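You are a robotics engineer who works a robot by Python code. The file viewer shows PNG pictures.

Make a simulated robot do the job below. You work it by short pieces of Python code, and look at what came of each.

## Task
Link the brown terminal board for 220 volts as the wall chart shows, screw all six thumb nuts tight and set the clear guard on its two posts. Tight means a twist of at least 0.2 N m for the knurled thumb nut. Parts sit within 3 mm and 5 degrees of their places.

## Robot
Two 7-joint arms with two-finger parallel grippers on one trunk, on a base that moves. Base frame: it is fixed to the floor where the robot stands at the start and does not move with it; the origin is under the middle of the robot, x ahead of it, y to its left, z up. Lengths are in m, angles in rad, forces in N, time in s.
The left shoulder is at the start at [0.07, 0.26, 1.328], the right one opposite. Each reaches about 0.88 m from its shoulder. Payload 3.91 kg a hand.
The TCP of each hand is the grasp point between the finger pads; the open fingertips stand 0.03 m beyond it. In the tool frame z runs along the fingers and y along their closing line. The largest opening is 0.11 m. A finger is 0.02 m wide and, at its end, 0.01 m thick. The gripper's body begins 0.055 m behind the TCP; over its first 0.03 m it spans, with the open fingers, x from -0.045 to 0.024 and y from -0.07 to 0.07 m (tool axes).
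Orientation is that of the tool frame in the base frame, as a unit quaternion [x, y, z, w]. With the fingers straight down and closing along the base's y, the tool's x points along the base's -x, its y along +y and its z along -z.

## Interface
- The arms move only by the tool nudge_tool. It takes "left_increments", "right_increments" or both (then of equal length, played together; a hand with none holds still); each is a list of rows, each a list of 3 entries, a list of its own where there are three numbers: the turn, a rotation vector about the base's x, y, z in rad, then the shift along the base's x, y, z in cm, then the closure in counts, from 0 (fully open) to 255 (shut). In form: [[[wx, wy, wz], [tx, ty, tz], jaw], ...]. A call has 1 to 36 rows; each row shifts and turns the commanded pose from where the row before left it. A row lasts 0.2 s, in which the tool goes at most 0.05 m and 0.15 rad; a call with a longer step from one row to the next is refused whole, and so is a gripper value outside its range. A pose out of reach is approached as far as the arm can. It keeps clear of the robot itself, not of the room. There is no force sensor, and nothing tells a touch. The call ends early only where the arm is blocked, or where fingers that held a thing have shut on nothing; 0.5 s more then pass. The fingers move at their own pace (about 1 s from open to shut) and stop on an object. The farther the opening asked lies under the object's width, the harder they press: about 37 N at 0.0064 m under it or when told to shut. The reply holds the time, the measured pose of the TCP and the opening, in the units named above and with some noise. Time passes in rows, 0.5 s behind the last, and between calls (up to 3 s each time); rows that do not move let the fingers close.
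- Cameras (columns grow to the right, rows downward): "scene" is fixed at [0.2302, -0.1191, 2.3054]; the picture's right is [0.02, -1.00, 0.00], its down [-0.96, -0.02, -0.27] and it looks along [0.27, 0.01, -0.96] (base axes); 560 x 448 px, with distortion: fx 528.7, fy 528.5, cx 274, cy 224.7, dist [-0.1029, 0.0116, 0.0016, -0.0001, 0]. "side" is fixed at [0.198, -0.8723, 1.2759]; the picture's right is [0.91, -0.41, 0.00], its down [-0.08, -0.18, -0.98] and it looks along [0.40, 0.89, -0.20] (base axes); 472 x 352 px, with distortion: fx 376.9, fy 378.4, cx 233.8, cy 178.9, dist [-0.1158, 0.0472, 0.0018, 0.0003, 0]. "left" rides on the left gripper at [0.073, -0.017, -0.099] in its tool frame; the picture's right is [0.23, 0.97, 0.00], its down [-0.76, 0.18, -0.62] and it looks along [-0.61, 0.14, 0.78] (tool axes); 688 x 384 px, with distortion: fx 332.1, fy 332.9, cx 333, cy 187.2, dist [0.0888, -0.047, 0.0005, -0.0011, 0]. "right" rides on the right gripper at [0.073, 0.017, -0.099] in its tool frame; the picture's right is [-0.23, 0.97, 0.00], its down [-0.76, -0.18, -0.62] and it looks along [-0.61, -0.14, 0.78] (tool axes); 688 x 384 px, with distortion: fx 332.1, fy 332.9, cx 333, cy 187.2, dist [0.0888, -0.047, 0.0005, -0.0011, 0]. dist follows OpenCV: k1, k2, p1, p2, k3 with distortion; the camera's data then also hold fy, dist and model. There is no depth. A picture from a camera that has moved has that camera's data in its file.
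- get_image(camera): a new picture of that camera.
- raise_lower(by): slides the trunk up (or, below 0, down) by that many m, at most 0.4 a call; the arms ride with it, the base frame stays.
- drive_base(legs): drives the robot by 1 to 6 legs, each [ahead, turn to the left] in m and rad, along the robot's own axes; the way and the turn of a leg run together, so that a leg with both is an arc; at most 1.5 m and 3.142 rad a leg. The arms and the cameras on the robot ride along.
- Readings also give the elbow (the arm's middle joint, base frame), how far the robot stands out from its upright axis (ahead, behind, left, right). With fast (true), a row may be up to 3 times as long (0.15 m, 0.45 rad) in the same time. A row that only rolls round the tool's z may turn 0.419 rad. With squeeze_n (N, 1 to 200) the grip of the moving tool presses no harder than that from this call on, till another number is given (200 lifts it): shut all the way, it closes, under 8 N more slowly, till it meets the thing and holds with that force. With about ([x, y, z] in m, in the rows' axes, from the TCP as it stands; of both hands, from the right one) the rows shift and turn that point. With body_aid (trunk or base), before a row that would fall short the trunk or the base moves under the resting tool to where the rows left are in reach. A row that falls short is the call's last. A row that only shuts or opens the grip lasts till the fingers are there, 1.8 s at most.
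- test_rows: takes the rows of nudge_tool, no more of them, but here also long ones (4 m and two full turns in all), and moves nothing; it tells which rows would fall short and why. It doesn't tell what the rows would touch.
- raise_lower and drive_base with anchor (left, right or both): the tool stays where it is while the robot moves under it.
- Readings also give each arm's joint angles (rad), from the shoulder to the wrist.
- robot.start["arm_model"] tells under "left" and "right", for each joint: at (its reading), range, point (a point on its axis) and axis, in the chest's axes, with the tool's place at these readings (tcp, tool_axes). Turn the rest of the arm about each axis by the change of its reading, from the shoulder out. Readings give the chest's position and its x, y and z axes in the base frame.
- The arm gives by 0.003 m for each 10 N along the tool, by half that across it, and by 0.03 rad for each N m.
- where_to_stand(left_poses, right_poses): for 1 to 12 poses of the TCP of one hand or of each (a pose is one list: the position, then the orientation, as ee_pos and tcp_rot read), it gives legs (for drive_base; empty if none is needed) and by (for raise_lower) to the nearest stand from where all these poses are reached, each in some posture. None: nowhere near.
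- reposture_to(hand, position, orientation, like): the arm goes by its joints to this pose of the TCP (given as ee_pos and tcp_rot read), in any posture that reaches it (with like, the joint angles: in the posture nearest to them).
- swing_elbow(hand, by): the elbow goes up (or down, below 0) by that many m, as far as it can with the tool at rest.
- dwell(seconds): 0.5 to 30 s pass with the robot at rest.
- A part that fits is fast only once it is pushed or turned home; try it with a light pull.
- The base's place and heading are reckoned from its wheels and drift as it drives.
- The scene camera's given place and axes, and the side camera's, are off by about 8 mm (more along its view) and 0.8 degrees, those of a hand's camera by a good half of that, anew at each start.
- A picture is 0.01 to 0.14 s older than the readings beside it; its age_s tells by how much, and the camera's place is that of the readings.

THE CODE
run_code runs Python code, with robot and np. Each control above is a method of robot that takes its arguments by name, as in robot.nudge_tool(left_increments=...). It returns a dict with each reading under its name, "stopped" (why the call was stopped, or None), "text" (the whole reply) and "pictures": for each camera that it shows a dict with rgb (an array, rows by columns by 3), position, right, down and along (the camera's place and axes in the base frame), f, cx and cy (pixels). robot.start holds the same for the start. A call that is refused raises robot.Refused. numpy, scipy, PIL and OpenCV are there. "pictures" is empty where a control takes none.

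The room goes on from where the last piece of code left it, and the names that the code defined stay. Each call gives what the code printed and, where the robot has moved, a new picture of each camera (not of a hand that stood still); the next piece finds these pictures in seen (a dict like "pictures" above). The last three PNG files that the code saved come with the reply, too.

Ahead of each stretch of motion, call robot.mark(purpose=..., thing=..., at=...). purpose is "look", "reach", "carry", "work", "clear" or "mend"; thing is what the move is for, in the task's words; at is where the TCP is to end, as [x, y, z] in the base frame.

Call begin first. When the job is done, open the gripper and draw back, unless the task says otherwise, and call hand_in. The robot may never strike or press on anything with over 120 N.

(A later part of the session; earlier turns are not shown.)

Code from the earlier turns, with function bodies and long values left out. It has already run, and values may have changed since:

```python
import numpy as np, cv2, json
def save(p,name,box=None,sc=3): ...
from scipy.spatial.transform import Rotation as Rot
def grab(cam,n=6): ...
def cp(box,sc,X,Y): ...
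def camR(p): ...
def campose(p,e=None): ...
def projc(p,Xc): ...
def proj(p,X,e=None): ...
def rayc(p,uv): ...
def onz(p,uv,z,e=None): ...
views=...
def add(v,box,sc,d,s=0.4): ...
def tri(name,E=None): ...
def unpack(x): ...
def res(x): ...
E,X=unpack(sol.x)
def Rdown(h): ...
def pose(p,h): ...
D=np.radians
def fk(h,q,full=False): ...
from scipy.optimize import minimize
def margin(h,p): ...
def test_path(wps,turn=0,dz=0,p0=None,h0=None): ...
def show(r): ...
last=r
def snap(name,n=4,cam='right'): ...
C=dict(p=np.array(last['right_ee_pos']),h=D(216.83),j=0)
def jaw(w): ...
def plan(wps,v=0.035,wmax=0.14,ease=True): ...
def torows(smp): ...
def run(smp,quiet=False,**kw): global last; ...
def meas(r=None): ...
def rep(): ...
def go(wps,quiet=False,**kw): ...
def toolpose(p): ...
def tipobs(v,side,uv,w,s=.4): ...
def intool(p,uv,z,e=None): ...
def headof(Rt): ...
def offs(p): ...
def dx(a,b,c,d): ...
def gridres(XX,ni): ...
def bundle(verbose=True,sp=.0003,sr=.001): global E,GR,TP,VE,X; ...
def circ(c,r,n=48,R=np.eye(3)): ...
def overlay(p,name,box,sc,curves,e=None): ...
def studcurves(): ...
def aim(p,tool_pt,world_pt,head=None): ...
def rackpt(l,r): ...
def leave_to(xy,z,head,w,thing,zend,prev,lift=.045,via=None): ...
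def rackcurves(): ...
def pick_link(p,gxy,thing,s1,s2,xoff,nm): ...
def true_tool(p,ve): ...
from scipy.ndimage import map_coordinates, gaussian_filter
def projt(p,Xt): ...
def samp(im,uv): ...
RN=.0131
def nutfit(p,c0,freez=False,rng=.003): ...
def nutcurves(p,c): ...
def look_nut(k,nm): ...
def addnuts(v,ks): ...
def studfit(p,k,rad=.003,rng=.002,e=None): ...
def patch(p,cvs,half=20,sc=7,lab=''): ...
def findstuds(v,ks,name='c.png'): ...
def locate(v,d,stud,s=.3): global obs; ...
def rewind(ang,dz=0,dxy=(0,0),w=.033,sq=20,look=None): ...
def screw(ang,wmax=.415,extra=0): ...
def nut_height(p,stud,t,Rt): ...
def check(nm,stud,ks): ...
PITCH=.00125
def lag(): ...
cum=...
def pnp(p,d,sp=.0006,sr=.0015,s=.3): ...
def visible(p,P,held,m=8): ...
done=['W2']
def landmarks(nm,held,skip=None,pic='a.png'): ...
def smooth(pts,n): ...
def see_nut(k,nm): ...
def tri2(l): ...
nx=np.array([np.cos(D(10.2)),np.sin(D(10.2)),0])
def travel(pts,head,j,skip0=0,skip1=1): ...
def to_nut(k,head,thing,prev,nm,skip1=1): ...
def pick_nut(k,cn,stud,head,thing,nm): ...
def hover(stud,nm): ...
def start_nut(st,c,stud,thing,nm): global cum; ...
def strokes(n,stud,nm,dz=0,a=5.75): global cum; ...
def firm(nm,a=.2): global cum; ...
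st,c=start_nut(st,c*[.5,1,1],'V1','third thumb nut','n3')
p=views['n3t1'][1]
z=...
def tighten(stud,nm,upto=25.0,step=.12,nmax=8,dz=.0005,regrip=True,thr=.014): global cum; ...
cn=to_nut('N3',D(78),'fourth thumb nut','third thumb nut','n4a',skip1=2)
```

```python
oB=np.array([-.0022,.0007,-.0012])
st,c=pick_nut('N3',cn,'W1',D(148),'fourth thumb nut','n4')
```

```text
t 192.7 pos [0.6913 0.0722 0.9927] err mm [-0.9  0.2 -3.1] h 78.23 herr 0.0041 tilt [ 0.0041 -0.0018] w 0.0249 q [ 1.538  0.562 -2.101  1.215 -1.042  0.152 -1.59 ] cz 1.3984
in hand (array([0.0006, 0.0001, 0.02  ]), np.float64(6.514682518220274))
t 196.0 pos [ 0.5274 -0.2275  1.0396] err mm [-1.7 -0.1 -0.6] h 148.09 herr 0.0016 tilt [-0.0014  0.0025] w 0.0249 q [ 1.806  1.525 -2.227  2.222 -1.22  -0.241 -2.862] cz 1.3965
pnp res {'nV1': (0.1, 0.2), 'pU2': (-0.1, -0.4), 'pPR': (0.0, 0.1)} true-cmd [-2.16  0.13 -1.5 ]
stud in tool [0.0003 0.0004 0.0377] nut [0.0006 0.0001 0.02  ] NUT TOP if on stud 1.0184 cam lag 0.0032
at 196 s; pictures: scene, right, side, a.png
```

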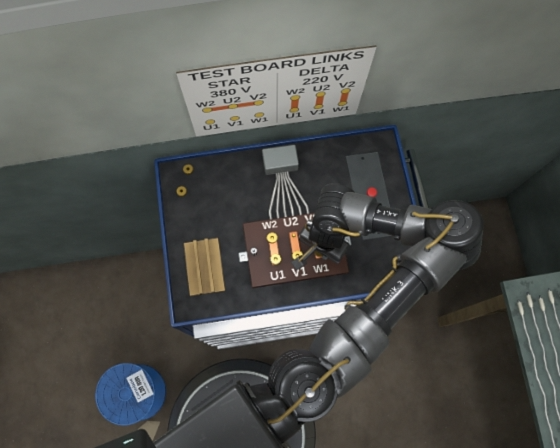

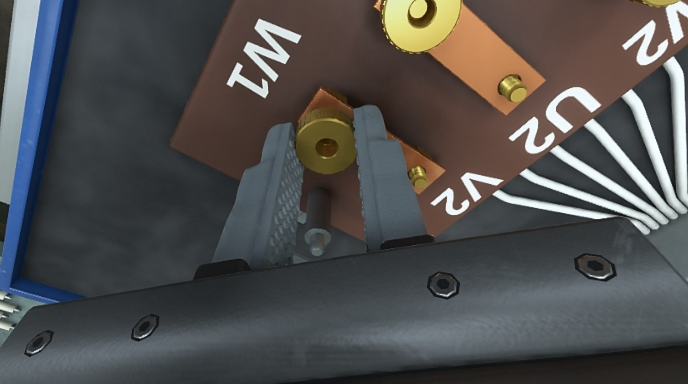

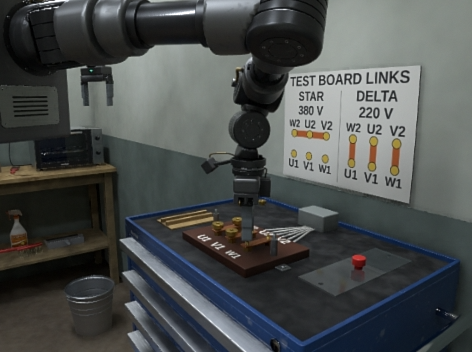

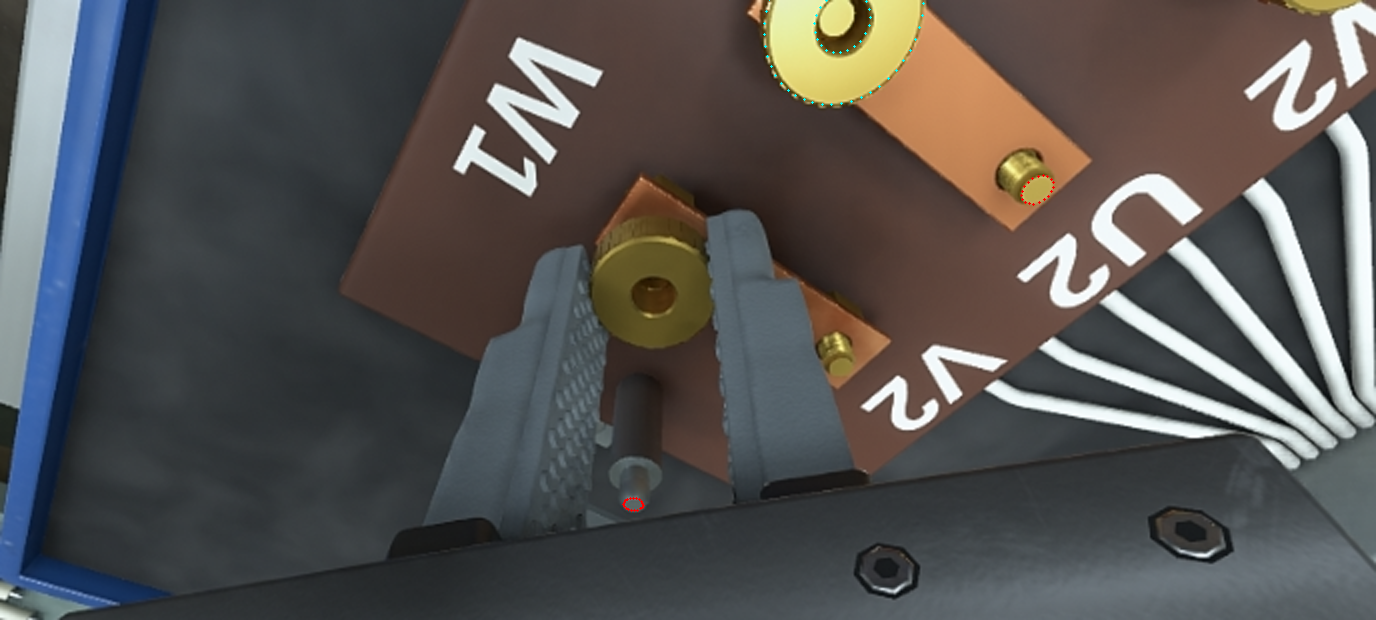

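```python
st,c=start_nut(st,c*[.5,1,1],'W1','fourth thumb nut','n4')
p=views['n4t1'][1]; z=nut_height(p,'W1',*landmarks('n4t1',True,'W1',None))
if z<1.0111: z=strokes(3,'W1','n4t',.001)
```

```text
t 197.0 pos [ 0.5282 -0.2272  1.0319] err mm [-1.1 -0.1  0.1] h 147.95 herr -0.0008 tilt [0.0044 0.0008] w 0.0249 q [ 1.784  1.513 -2.236  2.208 -1.189 -0.255 -2.869] cz 1.3967
pnp res {'nV1': (-0.1, 0.1), 'pU2': (0.1, -0.2)} true-cmd [-1.92  0.17  0.01]
set on: top 1.0117 [ 0.0006 -0.0002  0.0308]
t 200.3 pos [ 0.528  -0.2275  1.0305] err mm [-1.3 -0.4 -0.2] h -180.57 herr 0.0043 tilt [ 0.004 -0.   ] w 0.0245 q [ 1.501  1.511 -1.958  2.197 -1.196 -0.269  2.861] cz 1.4
cum 5.739000000000001
pnp res {'nW2': (0.0, -0.1), 'nU1': (-0.2, -0.0), 'nV1': (-0.1, -0.1), 'pU2': (0.4, 0.4)} true-cmd [-1.96  0.5   0.02]
stud in tool [ 0.0006 -0.      0.0297] nut [0.0004 0.0001 0.02  ] NUT TOP if on stud 1.0108 cam lag 0.0036
pnp res {'nW2': (0.0, -0.1), 'nU1': (-0.2, -0.0), 'nV1': (-0.1, -0.1), 'pU2': (0.4, 0.4)} true-cmd [-1.96  0.5   0.02]
t 208.2 pos [ 0.5272 -0.2275  1.0275] err mm [-2.1 -0.4 -3. ] h -181.03 herr 0.0053 tilt [-0.    -0.002] w 0.0245 q [ 1.463  1.511 -1.925  2.196 -1.192 -0.269  2.864] cz 1.4001
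pnp res {'nW2': (-0.1, -0.1), 'nU1': (-0.0, 0.0), 'nV1': (-0.1, -0.0), 'pU2': (0.4, 0.2)} true-cmd [-2.35  0.41 -2.3 ]
cum 11.49 top 1.0096 expected 1.0094 lag 0.0057 grip depth 0.0186
t 215.9 pos [ 0.5293 -0.2277  1.0271] err mm [-0.  -0.6 -2.3] h -181.60 herr 0.0013 tilt [0.    0.002] w 0.0245 q [ 1.227  1.513 -1.686  2.189 -1.197 -0.276  2.868] cz 1.4022
pnp res {'nW2': (0.1, -0.3), 'nU1': (-0.0, 0.2), 'nV1': (-0.2, -0.3), 'pU2': (0.2, 0.2)} true-cmd [-2.2   0.45 -2.5 ]
cum 17.24 top 1.0083 expected 1.0083 lag 0.0019 grip depth 0.0186
t 223.5 pos [ 0.5273 -0.227   1.0253] err mm [-2.   0.1 -2.9] h -181.60 herr 0.0033 tilt [0. 0.] w 0.0245 q [ 0.956  1.506 -1.414  2.18  -1.21  -0.286  2.861] cz 1.4063
pnp res {'nW2': (-0.2, -0.1), 'nU1': (0.0, -0.1), 'nV1': (-0.1, 0.0), 'pU2': (0.3, 0.2)} true-cmd [-2.55  0.44 -2.69]
cum 22.99 top 1.0071 expected 1.0071 lag 0.0036 grip depth 0.0184
at 224 s; pictures: scene, right, side, a.png
```

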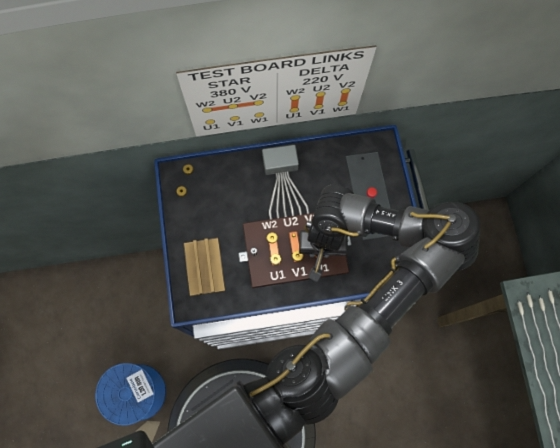

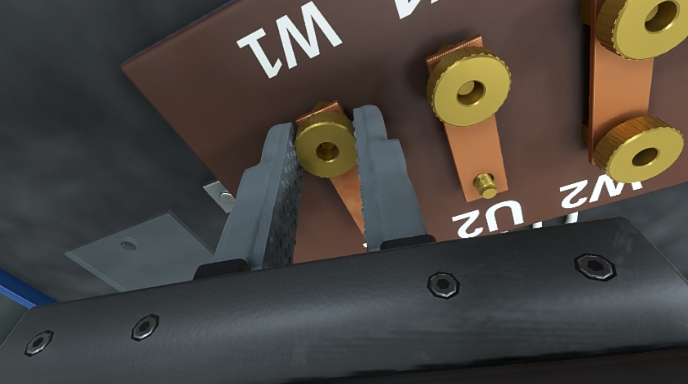

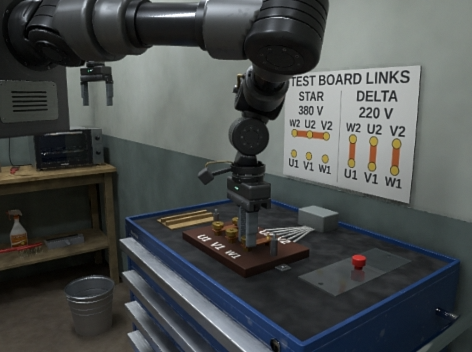

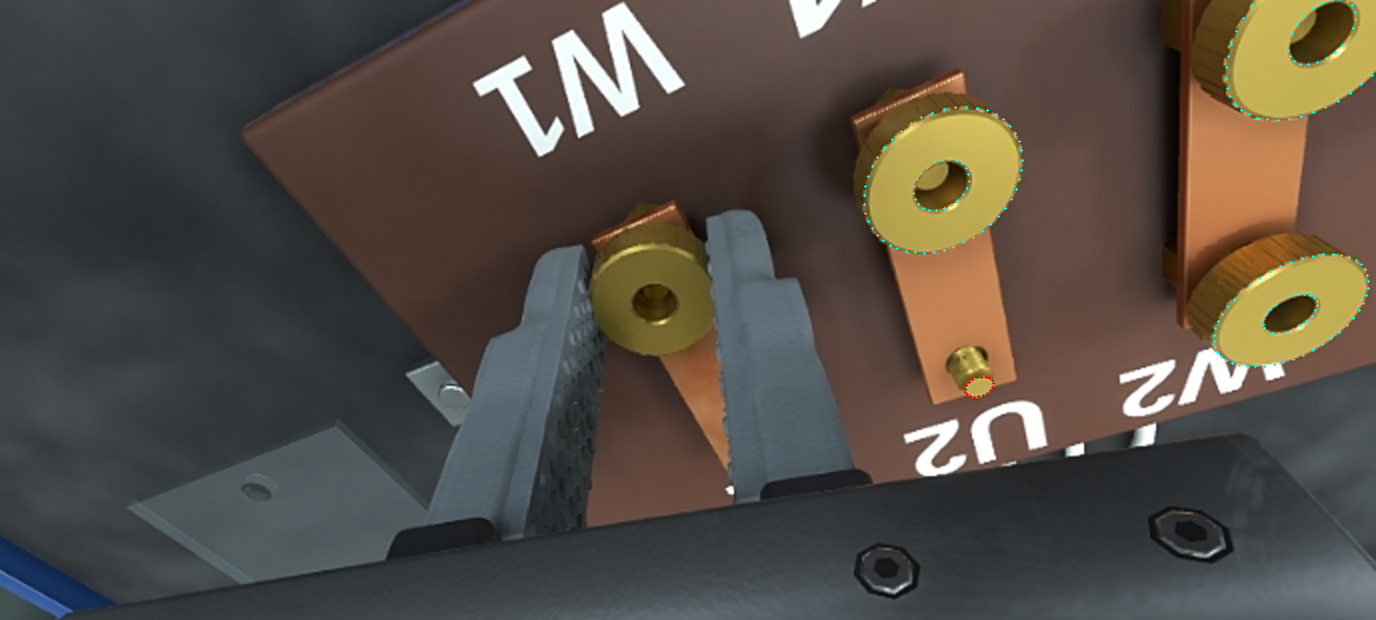

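```python
def tighten(stud,nm,upto=25.0,dz=.001,steps=(.6,.25,.3,.3,.3,.3,.3)):
    global cum
    c=C['p'].copy(); h=C['h']; back=min(last['right_joint angles'][6]+2.88,5.8); e=c+[0,0,dz]; a=upto-cum; f=e-[0,0,PITCH*a/2/np.pi]
    go([(c,None,jaw(.033)),(e,h+back,None),(e,None,255),(f,h+back-a+.2,None),(f,h+back-a,None)],wmax=.415,squeeze_n=200); cum+=a
    ims=[];w0=last['right_width'];slid=False
    for i in range(len(steps)+1):
        p=snap(nm+'f%d'%i); lg=(lag()+2*offs(p)[1])/3; print('   cum %.2f lag %.4f'%(cum,lg),nutfit(p,[0,0,.0195],rng=.002)[0]); ims.append(p['rgb'][100:185,285:370])
        slid|=abs(last['right_width']-w0)>.00035
        if (slid and i>=2) or last['right_width']>w0+.00065 or i==len(steps): break
        go([(C['p'],C['h']-steps[i],None)],wmax=.151); cum+=steps[i]
    t,Rt=landmarks(nm+'f%d'%i,True,stud); print('slid',slid,'top %.4f visual lag %.4f'%(nut_height(p,stud,t,Rt),headof(Rt)-C['h']))
    save(np.hstack(ims[-4:]),'b.png',None,4.5)
tighten('W1','n4')
```

```text
t 229.4 pos [ 0.5276 -0.2269  1.0262] err mm [-1.7  0.2 -2.6] h 32.16 herr 0.0042 tilt [-0.0014 -0.0025] w 0.0246 q [ 0.852  1.503 -1.3    2.176 -1.222 -0.288 -0.871] cz 1.4056
   cum 25.00 lag 0.0031 [-0.0004  0.0002  0.0195]
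t 230.5 pos [ 0.5271 -0.2272  1.0261] err mm [-2.2 -0.1 -2.7] h -1.83 herr 0.0109 tilt [-0.0041 -0.0039] w 0.0248 q [ 0.831  1.501 -1.279  2.176 -1.227 -0.288 -0.278] cz 1.4056
   cum 25.60 lag 0.0100 [0.0002 0.0002 0.0195]
t 231.2 pos [ 0.5275 -0.2272  1.026 ] err mm [-1.8 -0.1 -2.8] h -16.21 herr 0.0100 tilt [-0.0025 -0.0037] w 0.0239 q [ 0.826  1.499 -1.269  2.176 -1.232 -0.288 -0.024] cz 1.4069
   cum 25.85 lag 0.0097 [-0.0001  0.0003  0.0195]
pnp res {'nW2': (0.2, -0.2), 'nU1': (0.2, 0.1), 'pU2': (-0.5, 0.1), 'pV2': (-0.0, -0.0)} true-cmd [-1.88  0.57 -2.2 ]
slid True top 1.0065 visual lag 0.0106
at 231 s; pictures: scene, right, side, a.png, b.png
```

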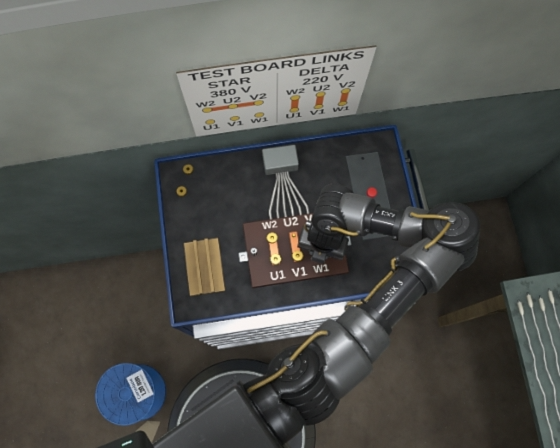

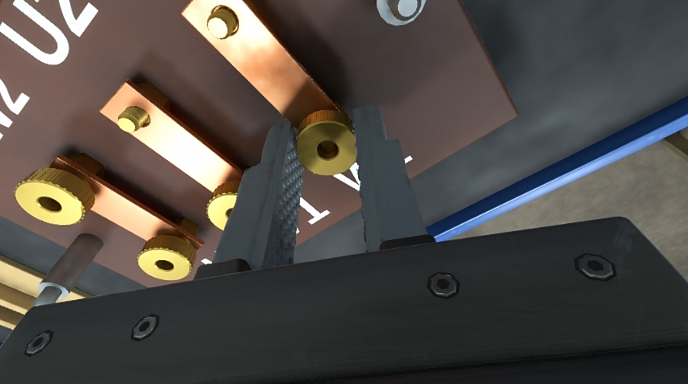

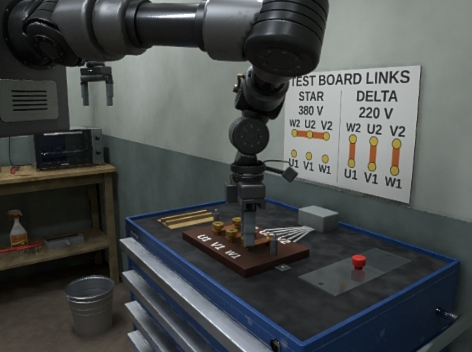

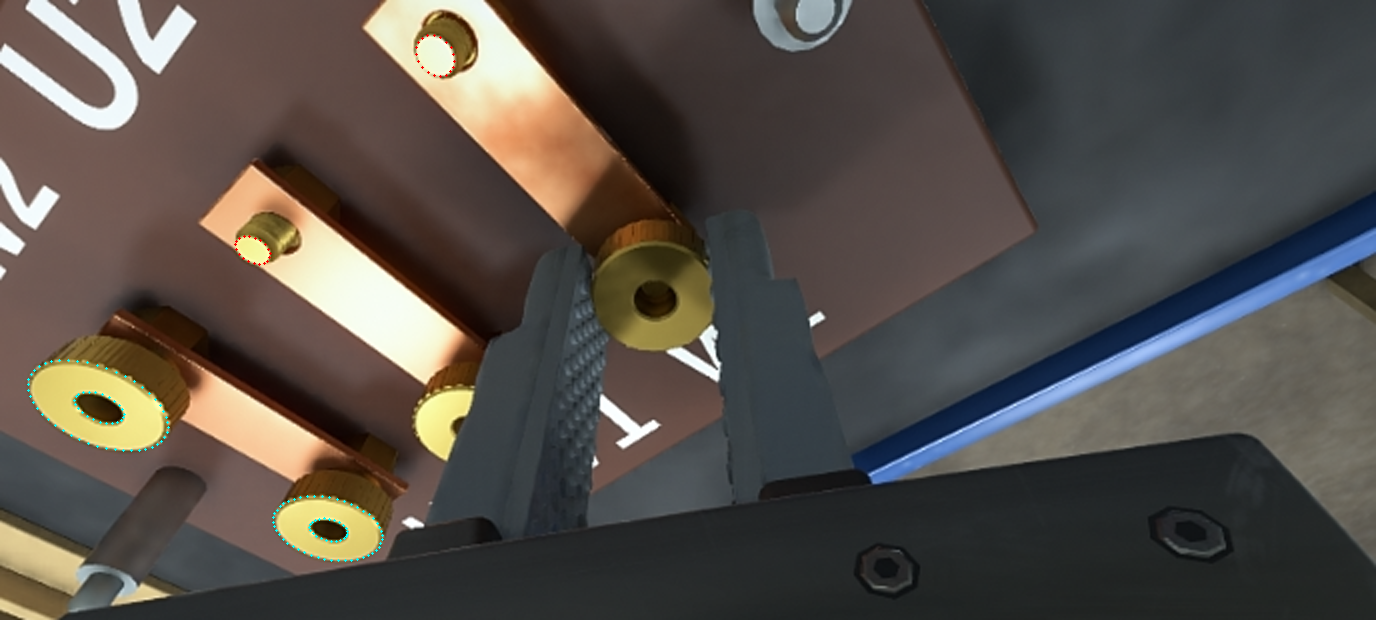

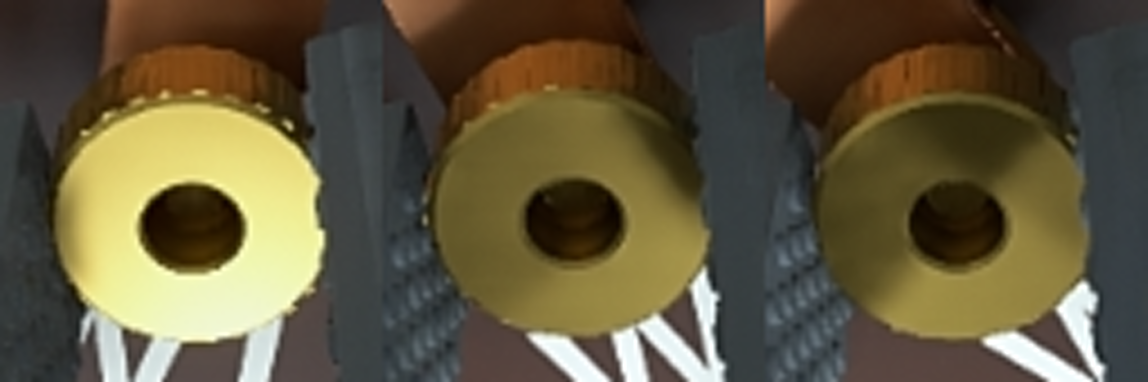

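```python
def knurl(p,z=.0195,c=None):
    c=nutfit(p,[0,0,z],rng=.002)[0] if c is None else c
    im=p['rgb'].astype(float).sum(2); a=np.radians(np.arange(-50,76,.5))
    P=np.array([c+np.c_[.0132*np.cos(a),.0132*np.sin(a),0*a+d] for d in np.linspace(.0015,.008,16)])
    uv=projt(p,P); I=map_coordinates(im,[uv[...,1],uv[...,0]],order=3); s=np.log(I.mean(0)); s=s-gaussian_filter(s,12); return a,s*np.hanning(len(a))**.5,I
def gap(p):
    im=p['rgb'].astype(float); out=[]
    for (A,B) in [((243,172),(219,255)),((404,150),(427,228))]:
        t=np.linspace(0,1,60)[:,None]; base=np.array(A)*(1-t)+np.array(B)*t; xs=np.arange(-6,6,.05)
        g=np.array([np.sqrt(np.sqrt(sum((samp(im[...,k],base+[x+.75,0])-samp(im[...,k],base+[x-.75,0]))**2 for k in range(3)))).mean() for x in xs]); w=np.clip(g-.8*g.max(),0,None); out.append((w*xs).sum()/w.sum())
    return out[1]-out[0]
seqs=[['n1f%d'%i for i in range(7)],['n1x0','n1x1','n1x2'],['n2f0','n2f1','n2f2','n2x'],['n3f%d'%i for i in range(9)],['n4f0','n4f1','n4f2']]
K={v:knurl(views[v][1]) for s in seqs for v in s}
Ns=np.arange(16,70); pw=[np.mean([abs((K[v][1]*np.exp(-1j*n*K[v][0])).sum()) for v in K]) for n in Ns]; NK=Ns[np.argmax(pw)]; print(NK,np.round(pw,2))
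for s in seqs:
    for v in s:
        f=(K[v][1]*np.exp(-1j*NK*K[v][0])).sum(); p=views[v][1]; h=p['cmd'][1]; ph=-np.angle(f)/2/np.pi
        print(v,'amp %.1f phase in hand %.2f in world %.2f'%(abs(f),ph%1,(h*NK/2/np.pi-ph)%1),'gap px %.2f'%gap(p),'w',p['w'])
    print()
```

```text
33 [1.31 1.11 1.08 1.26 1.22 0.97 0.88 1.22 1.26 0.99 1.01 1.42 1.59 1.32 1.22 1.51 1.95 2.1  1.83 1.36 0.87 0.86 1.15 1.29 1.28 1.19 1.07 1.01 0.91
 0.93 1.   1.   0.93 0.81 0.93 1.09 1.13 1.06 0.9  0.77 0.79 1.01 1.3  1.45 1.35 1.08 0.82 0.97 1.26 1.45 1.43 1.22 0.96 0.74]
n1f0 amp 1.4 phase in hand 0.77 in world 0.72 gap px -0.83 w 0.0249
n1f1 amp 1.5 phase in hand 0.85 in world 0.39 gap px 0.46 w 0.0249
n1f2 amp 2.8 phase in hand 0.77 in world 0.21 gap px -0.39 w 0.0249
n1f3 amp 1.4 phase in hand 0.09 in world 0.64 gap px 0.71 w 0.025
n1f4 amp 2.2 phase in hand 0.17 in world 0.30 gap px -0.40 w 0.0248
n1f5 amp 0.6 phase in hand 0.33 in world 0.89 gap px 0.32 w 0.025
n1f6 amp 1.8 phase in hand 0.70 in world 0.27 gap px -0.55 w 0.0248

n1x0 amp 0.4 phase in hand 0.31 in world 0.02 gap px -0.96 w 0.0248
n1x1 amp 1.0 phase in hand 0.62 in world 0.66 gap px 2.45 w 0.0248
n1x2 amp 0.9 phase in hand 0.78 in world 0.44 gap px -2.38 w 0.0244

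n2f0 amp 2.0 phase in hand 0.76 in world 0.32 gap px 0.02 w 0.0244
n2f1 amp 2.3 phase in hand 0.73 in world 0.77 gap px -2.21 w 0.0242
n2f2 amp 2.1 phase in hand 0.56 in world 0.37 gap px -2.55 w 0.0246
n2x amp 2.2 phase in hand 0.70 in world 0.17 gap px -0.23 w 0.0251

n3f0 amp 3.0 phase in hand 0.89 in world 0.24 gap px -0.49 w 0.0243
n3f1 amp 2.8 phase in hand 0.91 in world 0.58 gap px -0.60 w 0.0243
n3f2 amp 3.7 phase in hand 0.89 in world 0.97 gap px -1.63 w 0.0243
n3f3 amp 3.0 phase in hand 0.93 in world 0.31 gap px -2.29 w 0.0243
n3f4 amp 2.1 phase in hand 0.79 in world 0.81 gap px -1.97 w 0.0243
n3f5 amp 2.7 phase in hand 0.66 in world 0.31 gap px -2.15 w 0.0243
n3f6 amp 2.2 phase in hand 0.29 in world 0.06 gap px -0.49 w 0.0245
n3f7 amp 2.1 phase in hand 0.70 in world 0.01 gap px -0.69 w 0.0248
n3f8 amp 2.2 phase in hand 0.17 in world 0.91 gap px -0.60 w 0.0247

n4f0 amp 2.8 phase in hand 0.92 in world 0.01 gap px -0.53 w 0.0246
n4f1 amp 1.4 phase in hand 0.19 in world 0.59 gap px -0.71 w 0.0248
n4f2 amp 3.9 phase in hand 0.91 in world 0.55 gap px -1.14 w 0.0239
at 231 s; pictures: none, as the robot has not moved
```

```python
done.append('W1'); oN=np.array([-.0024,.0008,-.003])
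cn=to_nut('N2',D(90),'fifth thumb nut','fourth thumb nut','n5a',skip1=2)
```

```text
t 232.0 pos [ 0.5286 -0.2265  1.0265] err mm [-0.7  0.6 -2.3] h -16.32 herr 0.0080 tilt [-0.0014  0.0042] w 0.0343 q [ 0.822  1.504 -1.271  2.175 -1.216 -0.283 -0.033] cz 1.4069
t 235.4 pos [0.6936 0.1361 1.0093] err mm [-1.8 -1.3 -2.7] h 90.41 herr 0.0071 tilt [0.0014 0.0042] w 0.0343 q [ 1.538  0.393 -2.093  1.011 -1.087  0.244 -1.817] cz 1.3993
pnp res {'N1': (-0.1, -0.0), 'N2': (0.0, 0.0)} true-cmd [-3.06 -1.05 -2.34]
nut in tool [0.0017 0.0006 0.0357] [0.0018 0.0006 0.0357]
at 235 s; pictures: scene, right, side, a.png
```

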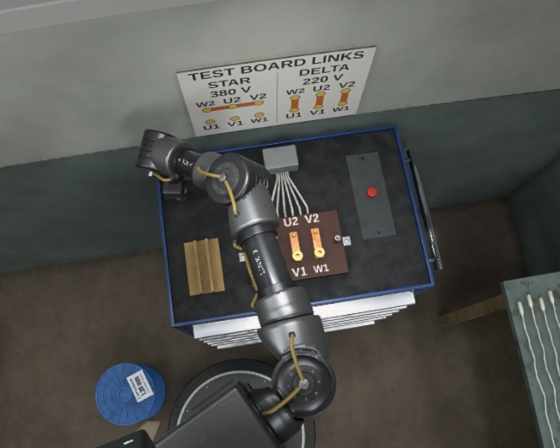

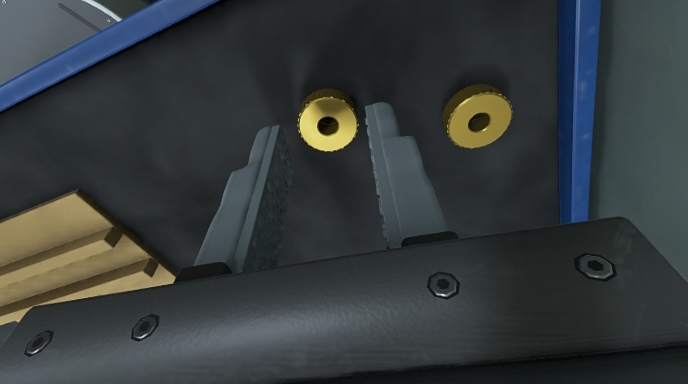

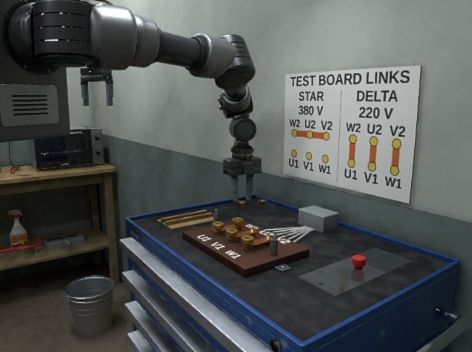

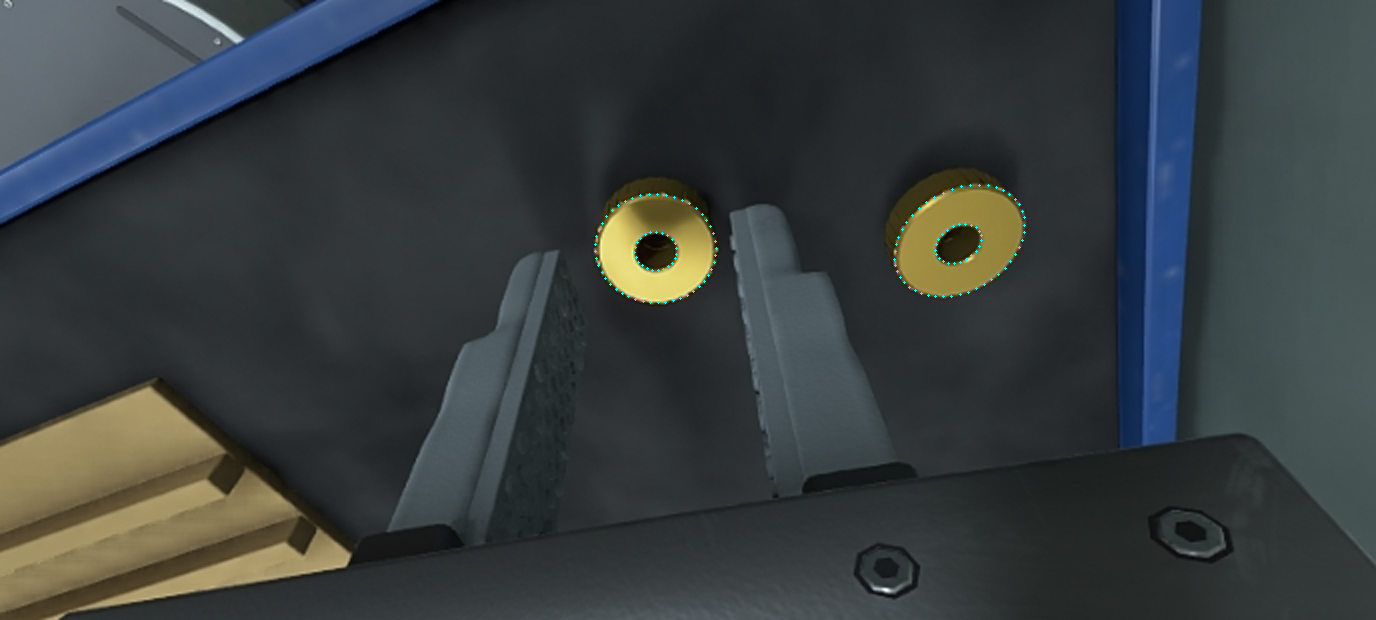

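```python
oB=np.array([-.002,.0005,-.0023])
st,c=pick_nut('N2',cn-[.0006,0,0],'V2',D(140),'fifth thumb nut','n5')
```

```text
t 237.2 pos [0.6949 0.14   0.9938] err mm [-1.1  1.4 -2.5] h 90.41 herr 0.0071 tilt [0.0014 0.0042] w 0.0244 q [ 1.504  0.37  -2.101  0.963 -1.065  0.253 -1.831] cz 1.3993
in hand (array([-0.0003, -0.0001,  0.02  ]), np.float64(8.388499226588307))
t 240.7 pos [ 0.5823 -0.2171  1.04  ] err mm [-1.4  0.2 -1.3] h 140.38 herr 0.0066 tilt [-0.0012  0.0026] w 0.0244 q [ 1.824  1.429 -2.234  2.026 -1.18  -0.143 -2.82 ] cz 1.3973
pnp res {'nW1': (0.1, -0.1)} true-cmd [-1.71  1.31 -1.52]
stud in tool [-0.0004 -0.0009  0.0388] nut [-0.0003  0.0003  0.02  ] NUT TOP if on stud 1.0193 cam lag 0.0069
at 241 s; pictures: scene, right, side, a.png
```

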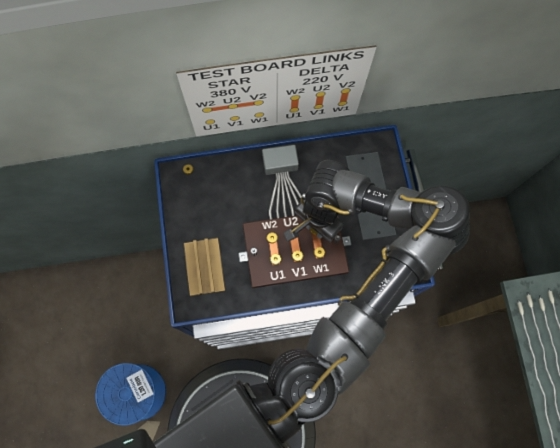

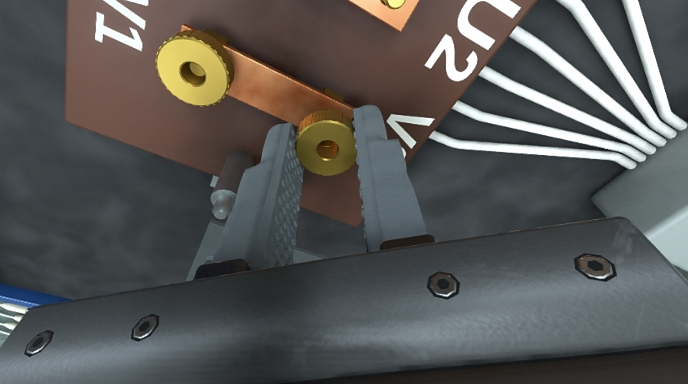

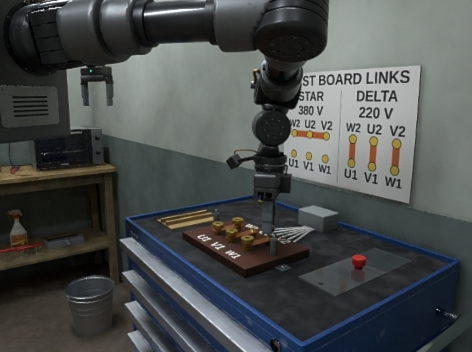

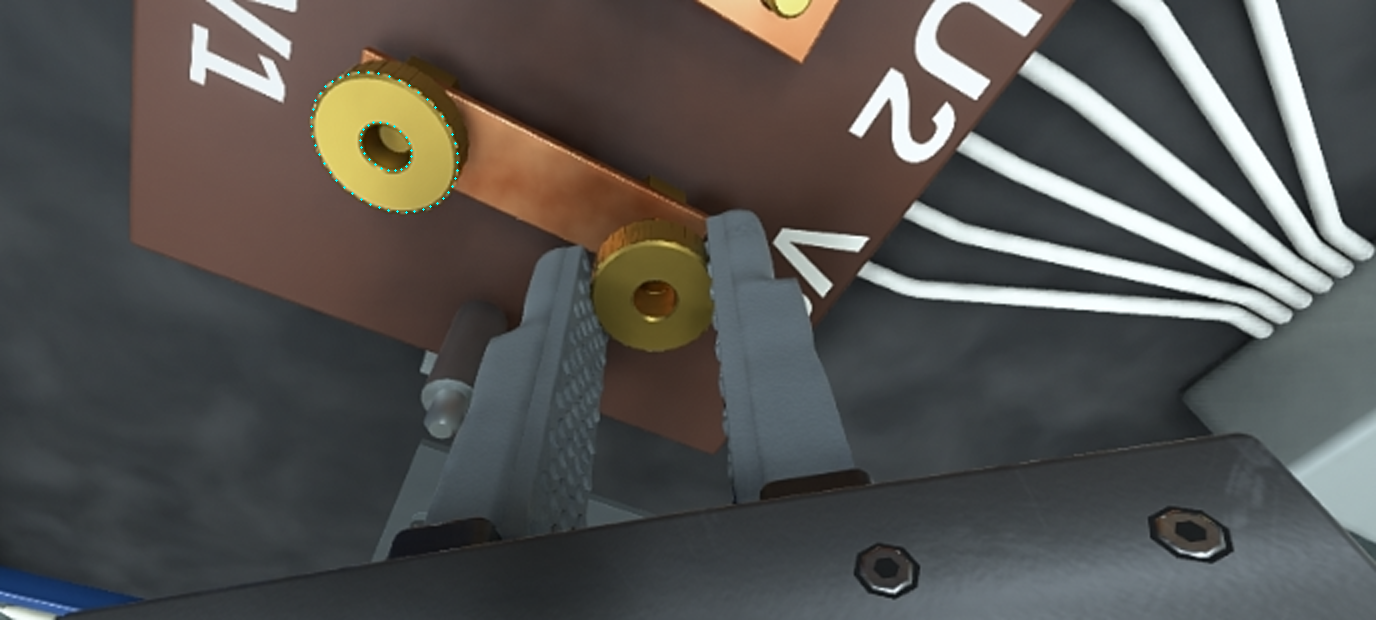

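```python
p=views['n5h'][1]
t,Rt=pnp(p,{'nW1':cp((0,0),2,386,146.5),'BNR':cp((0,0),2,131,240),'BFR':cp((0,0),2,714,454),'pPR':cp((0,0),2,440,430)},s=.4); st2=(X['pV2']-t)@Rt; print(st2)
st=(st+st2)/2
st,c=start_nut(st*[1,.7,1],c*[.5,0,1],'V2','fifth thumb nut','n5')
p=views['n5t1'][1]; z=nut_height(p,'V2',*landmarks('n5t1',True,'V2',None))
if z<1.0111: z=strokes(3,'V2','n5t',.0015)
```

```text
pnp res {'nW1': (0.4, -0.3), 'BNR': (-0.0, 0.1), 'BFR': (-0.1, 0.1), 'pPR': (-0.1, 0.0)} true-cmd [-1.73  1.24 -1.3 ]
[-0.0003 -0.0008  0.039 ]
t 241.9 pos [ 0.5824 -0.2167  1.0312] err mm [-1.1  1.1 -0.5] h 140.38 herr 0.0066 tilt [-0.0005  0.0044] w 0.0244 q [ 1.796  1.421 -2.241  2.011 -1.145 -0.154 -2.831] cz 1.3973
pnp res {'nW1': (-0.0, -0.0)} true-cmd [-2.    1.37  0.42]
set on: top 1.0115 [-0.0005 -0.0001  0.0311]
t 245.2 pos [ 0.5817 -0.2181  1.0301] err mm [-1.8 -0.3 -0.4] h -186.19 herr 0.0080 tilt [ 0.0058 -0.0043] w 0.0244 q [ 1.531  1.436 -1.946  2.007 -1.194 -0.182  2.862] cz 1.4002
cum 5.7010000000000005
pnp res {'pU2': (0.1, -0.1), 'pPR': (-0.0, 0.0)} true-cmd [-2.43  0.98  0.3 ]
stud in tool [-0.0005  0.0001  0.0299] nut [-0.0004 -0.0001  0.02  ] NUT TOP if on stud 1.0106 cam lag 0.0057
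pnp res {'pU2': (0.1, -0.1), 'pPR': (-0.0, 0.0)} true-cmd [-2.43  0.98  0.3 ]
t 253.1 pos [ 0.5817 -0.2161  1.0282] err mm [-1.8  1.7 -2.7] h -186.54 herr 0.0098 tilt [-0.004   0.0002] w 0.0244 q [ 1.55   1.435 -1.97   2.002 -1.187 -0.171  2.862] cz 1.4005
pnp res {'nW1': (0.2, 0.7), 'pU2': (0.2, -0.2), 'pPR': (-0.5, -0.4)} true-cmd [-2.33  1.07 -1.94]
cum 11.45 top 1.0095 expected 1.0094 lag 0.0092 grip depth 0.0194
t 261.3 pos [ 0.5815 -0.2173  1.028 ] err mm [-2.   0.5 -1.8] h -187.11 herr 0.0079 tilt [-0.0021 -0.0019] w 0.0244 q [ 1.571  1.431 -1.997  2.002 -1.183 -0.171  2.875] cz 1.3992
pnp res {'nW1': (0.1, 0.9), 'pU2': (0.3, -0.3), 'pPR': (-0.4, -0.3)} true-cmd [-2.03  1.06 -1.84]
cum 17.20 top 1.0083 expected 1.0083 lag 0.0071 grip depth 0.0196
t 269.0 pos [ 0.5814 -0.2172  1.0257] err mm [-2.1  0.6 -2.9] h -186.77 herr 0.0088 tilt [-0.0019  0.0021] w 0.0244 q [ 1.501  1.433 -1.929  1.995 -1.182 -0.178  2.861] cz 1.4009
pnp res {'nW1': (0.1, 0.8), 'pU2': (0.2, -0.3), 'pPR': (-0.3, -0.4)} true-cmd [-2.3   1.06 -2.68]
cum 22.95 top 1.0072 expected 1.0071 lag 0.0086 grip depth 0.0187
at 269 s; pictures: scene, right, side, a.png
```

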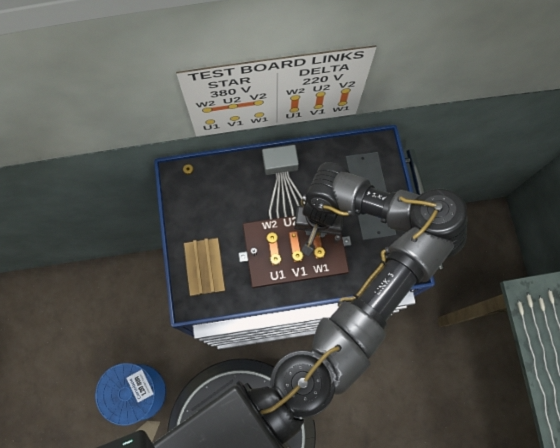

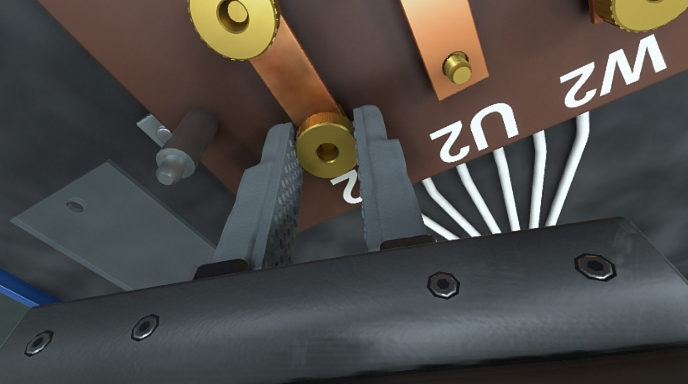

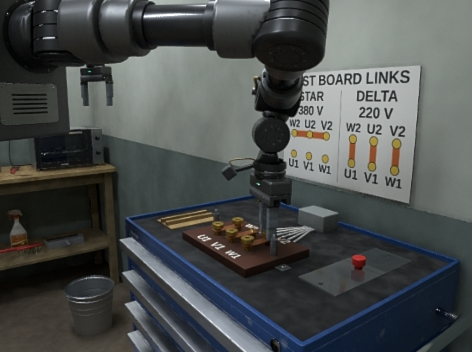

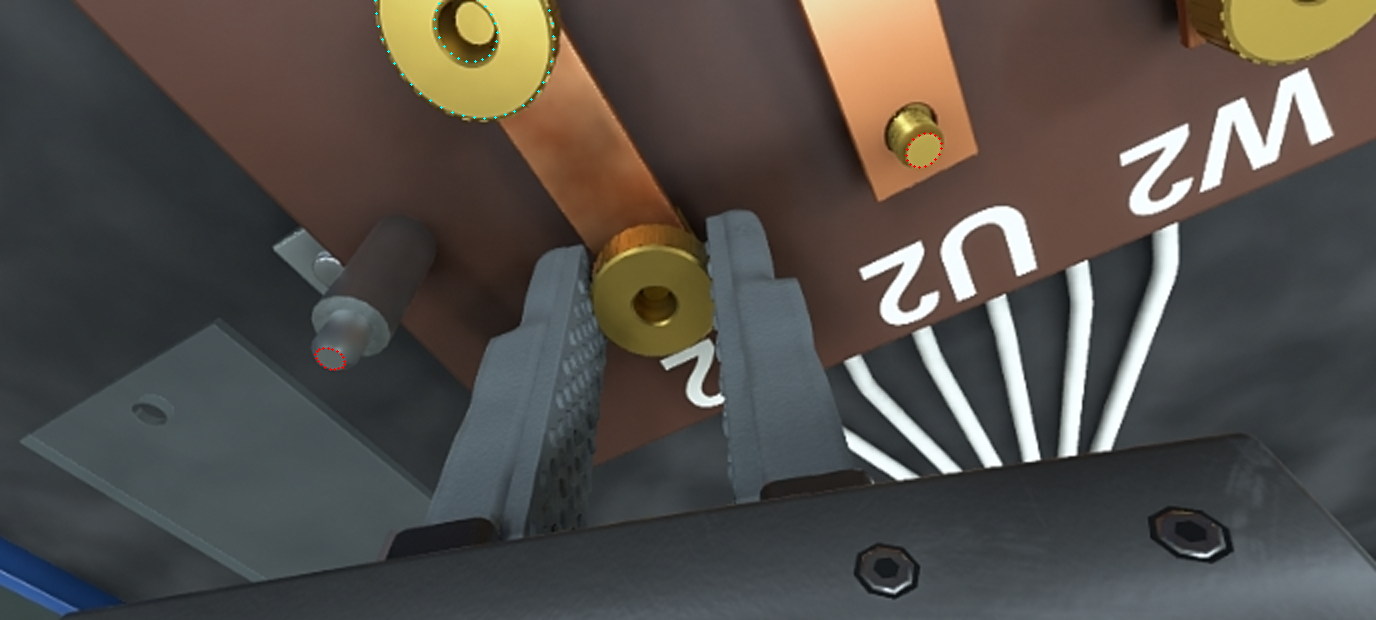

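```python
def wphase(p):
    a,s,_=knurl(p); f=(s*np.exp(-1j*33*a)).sum(); ph=-np.angle(f)/2/np.pi; return (p['cmd'][1]*33/2/np.pi-ph)%1,ph%1,abs(f)
def tighten(stud,nm,upto=25.0,dz=.001,steps=(.6,.285,.285,.285,.285)):
    global cum
    c=C['p'].copy(); h=C['h']; back=min(last['right_joint angles'][6]+2.88,5.8); e=c+[0,0,dz]; a=upto-cum; f=e-[0,0,PITCH*a/2/np.pi]
    go([(c,None,jaw(.033)),(e,h+back,None),(e,None,255),(f,h+back-a+.2,None),(f,h+back-a,None)],wmax=.415,squeeze_n=200); cum+=a
    ims=[];prev=None;slid=False
    for i in range(len(steps)+1):
        p=snap(nm+'f%d'%i,8); lg=(lag()+2*offs(p)[1])/3; w=wphase(p); print('   cum %.2f lag %.4f'%(cum,lg),'knurl world %.2f hand %.2f amp %.1f'%w,nutfit(p,[0,0,.0195],rng=.002)[0]); ims.append(p['rgb'][100:185,285:370])
        slid=i>=2 and abs((w[0]-prev+.5)%1-.5)<.2; prev=w[0]
        if slid or i==len(steps) or last['right_joint angles'][6]+steps[i]>2.9: break
        go([(C['p'],C['h']-steps[i],None)],wmax=.151); cum+=steps[i]
    t,Rt=landmarks(nm+'f%d'%i,True,stud); print('stalled',slid,'top %.4f visual lag %.4f'%(nut_height(p,stud,t,Rt),headof(Rt)-C['h']))
    save(np.hstack(ims[-4:]),'b.png',None,4.5)
tighten('V2','n5')
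```

```text
t 274.6 pos [ 0.582  -0.2187  1.0256] err mm [-1.5 -0.9 -3.6] h 24.82 herr 0.0098 tilt [ 0.0024 -0.0015] w 0.0243 q [ 1.651  1.426 -2.093  2.005 -1.161 -0.173 -0.82 ] cz 1.3993
   cum 25.00 lag 0.0093 knurl world 0.14 hand 0.09 amp 2.6 [0.0003 0.0001 0.0195]
t 275.7 pos [ 0.5812 -0.218   1.0265] err mm [-2.3 -0.2 -2.7] h -9.18 herr 0.0164 tilt [ 0. -0.] w 0.0249 q [ 1.607  1.429 -2.044  2.005 -1.169 -0.175 -0.229] cz 1.4008
   cum 25.60 lag 0.0169 knurl world 0.87 hand 0.21 amp 3.1 [0.0018 0.0003 0.0195]
t 276.4 pos [ 0.5817 -0.2178  1.0264] err mm [-1.8  0.  -2.8] h -25.54 herr 0.0157 tilt [-0.0015  0.0024] w 0.0243 q [ 1.587  1.433 -2.019  2.004 -1.171 -0.173  0.052] cz 1.4008
   cum 25.89 lag 0.0156 knurl world 0.69 hand 0.89 amp 3.0 [0.0013 0.0002 0.0195]
pnp res {'pPR': (-0.1, 0.1)} true-cmd [-2.51  1.37 -2.06]
stalled True top 1.0067 visual lag 0.0153
at 276 s; pictures: scene, right, side, a.png, b.png
```

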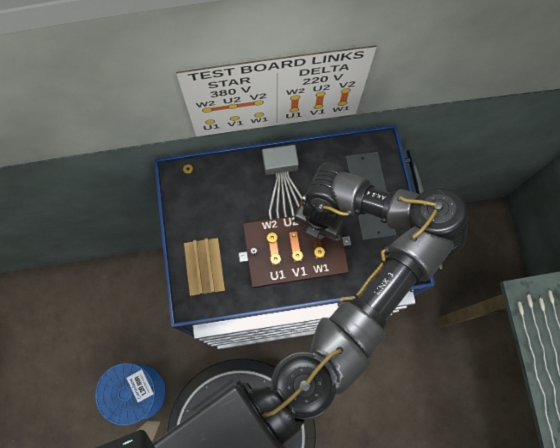

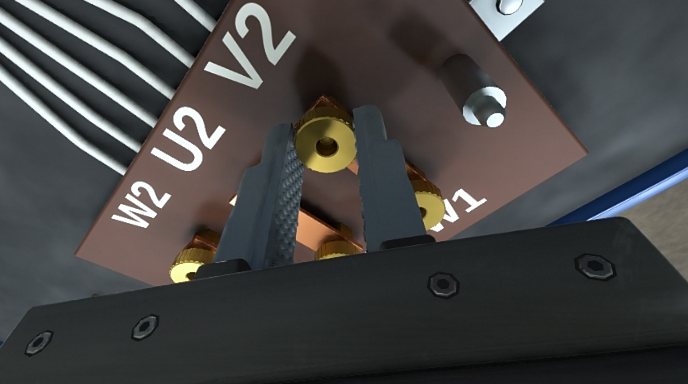

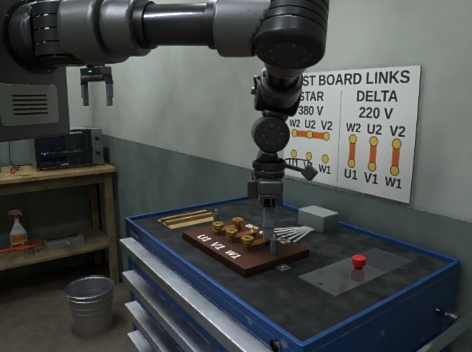

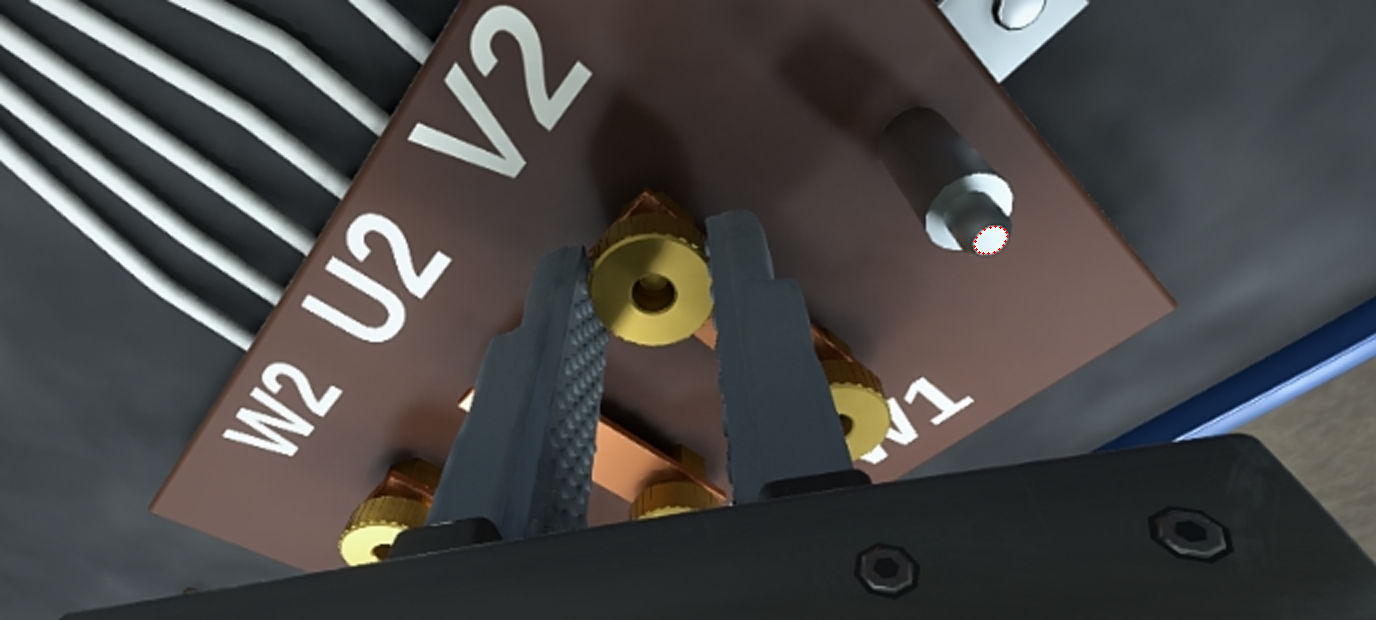

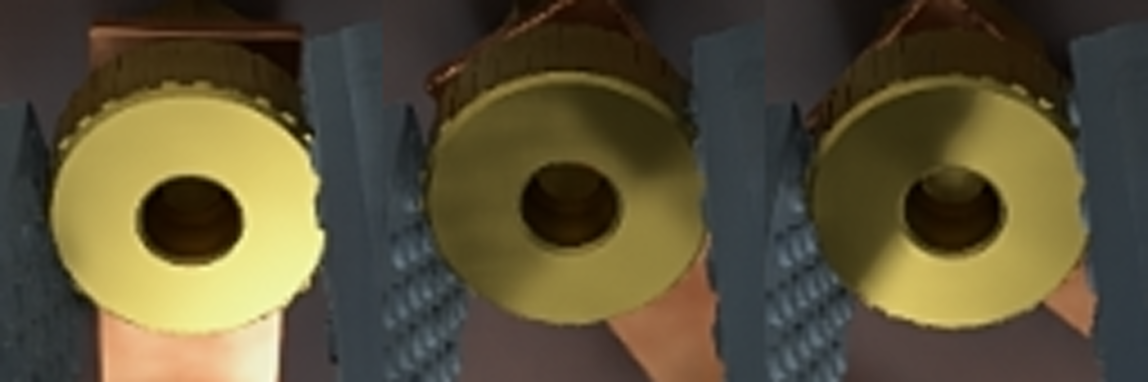

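```python
done.append('V2'); C['l']=0.
def Rhl(h,l): return Rdown(h)@Rot.from_euler('y',-l).as_matrix()
print(Rhl(D(-170),D(10)))
def rows4(smp):
    rows=[];p=C['p'].copy();R=Rhl(C['h'],C['l'])
    for p1,h1,j,l1 in smp:
        w=np.round(Rot.from_matrix(Rhl(h1,l1)@R.T).as_rotvec(),3); d=np.round((p1-p)*100,2)
        rows.append([w.tolist(),d.tolist(),int(j)]); R=Rot.from_rotvec(w).as_matrix()@R; p=p+d/100
    return rows
def run4(smp,**kw):
    global last
    for i in range(0,len(smp),36):
        part=smp[i:i+36]; r=robot.nudge_tool(right_increments=rows4(part),**kw); last=r
        C['p'],C['h'],C['j'],C['l']=part[-1][0].copy(),*part[-1][1:]
        if r['stopped']: print(r['text']); raise RuntimeError('stopped')
    rep()
def wallgap(smp):
    pts=[((x,y,z),0) for x in(-.045,.03) for y in(-.075,.075) for z in(-.055,-.1)]+[((.076,.017,-.1),.035),((0,0,-.19),.065)]
    return np.array([.817-max((p+Rhl(h,l)@np.array(q))@nx+r for q,r in pts) for p,h,j,l in smp])
def nutfit(p,c0,freez=False,rng=.003):
    im=p['rgb'].astype(float); Y=gaussian_filter((im[...,0]+im[...,1])/2-.8*im[...,2],.6)
    Rt=toolpose(p)[1]; B=Rt.T@Rdown(np.arctan2(Rt[1,0],Rt[0,0]))
    a=np.linspace(0,2*np.pi,72,endpoint=False); u=np.c_[np.cos(a),np.sin(a),0*a]@B.T; mo=np.abs(np.sin(a))<.75
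    def sc(c):
        d=.0004
        g1=samp(Y,projt(p,c+u*(.0046+d)))-samp(Y,projt(p,c+u*(.0046-d)))
        g2=(samp(Y,projt(p,c+u*(RN-d)))-samp(Y,projt(p,c+u*(RN+d))))[mo]
        f=lambda g:np.sign(g)*np.sqrt(np.abs(g)+4)-2*np.sign(g)
        return f(g1).mean()+f(g2).mean()
    c0=np.array(c0,float); gs=np.arange(-rng,rng+1e-9,.0004)
    b=max(((sc(c0+B@[i,j,0]),i,j) for i in gs for j in gs)); c=c0+B@[b[1],b[2],0]
    s=minimize(lambda x:-sc(c+B@np.r_[x,0]*1e-3),np.zeros(2),method='Nelder-Mead',options=dict(initial_simplex=[[0,0],[.3,0],[0,.3]],xatol=.01))
    return c+B@np.r_[s.x,0]*1e-3,-s.fun
def nutcurves(p,c):
    t,Rt=toolpose(p); return [(circ(t+Rt@c,RN,48),(0,255,255)),(circ(t+Rt@c,.0046,24),(0,255,255))]
LE=D(10); HN=D(-170.3); NT=np.array([-.0008,0,.0207]); oN=np.array([-.0025,.0003,-.0028])
g6=X['N1']-Rhl(HN,LE)@NT; e=g6+[0,0,.016]-oN; c=C['p'].copy(); j=jaw(.034)
n=21; P,_=smooth([c,np.r_[c[:2],1.072],np.r_[(e-nx*.035)[:2],1.065],e+[0,0,.015],e],n)
H=np.interp(np.arange(1,n+1),[0,17],[C['h'],HN]); Ls=np.interp(np.arange(1,n+1),[3,17],[0,LE])
smp6=[(P[i],H[i],j,Ls[i]) for i in range(n)]
rw=rows4(smp6); print(max(np.linalg.norm(r[0]) for r in rw),max(np.linalg.norm(r[1]) for r in rw)); print(wallgap(smp6)); print(robot.test_rows(right_increments=rows4(smp6+[(g6-oN,HN,j,LE)]))['text'])
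```

```text
[[-0.9698 -0.1736  0.171 ]
 [-0.171   0.9848  0.0302]
 [-0.1736  0.     -0.9848]]
0.14856984889270097 3.0328534418926347
[0.2047 0.2031 0.1991 0.1896 0.1794 0.17   0.1535 0.1345 0.1169 0.1009 0.0867 0.0747 0.065  0.0576 0.0528 0.0497 0.045  0.0319 0.0222 0.0171 0.0171]
every row is in reach
at 276 s; pictures: scene, side
```

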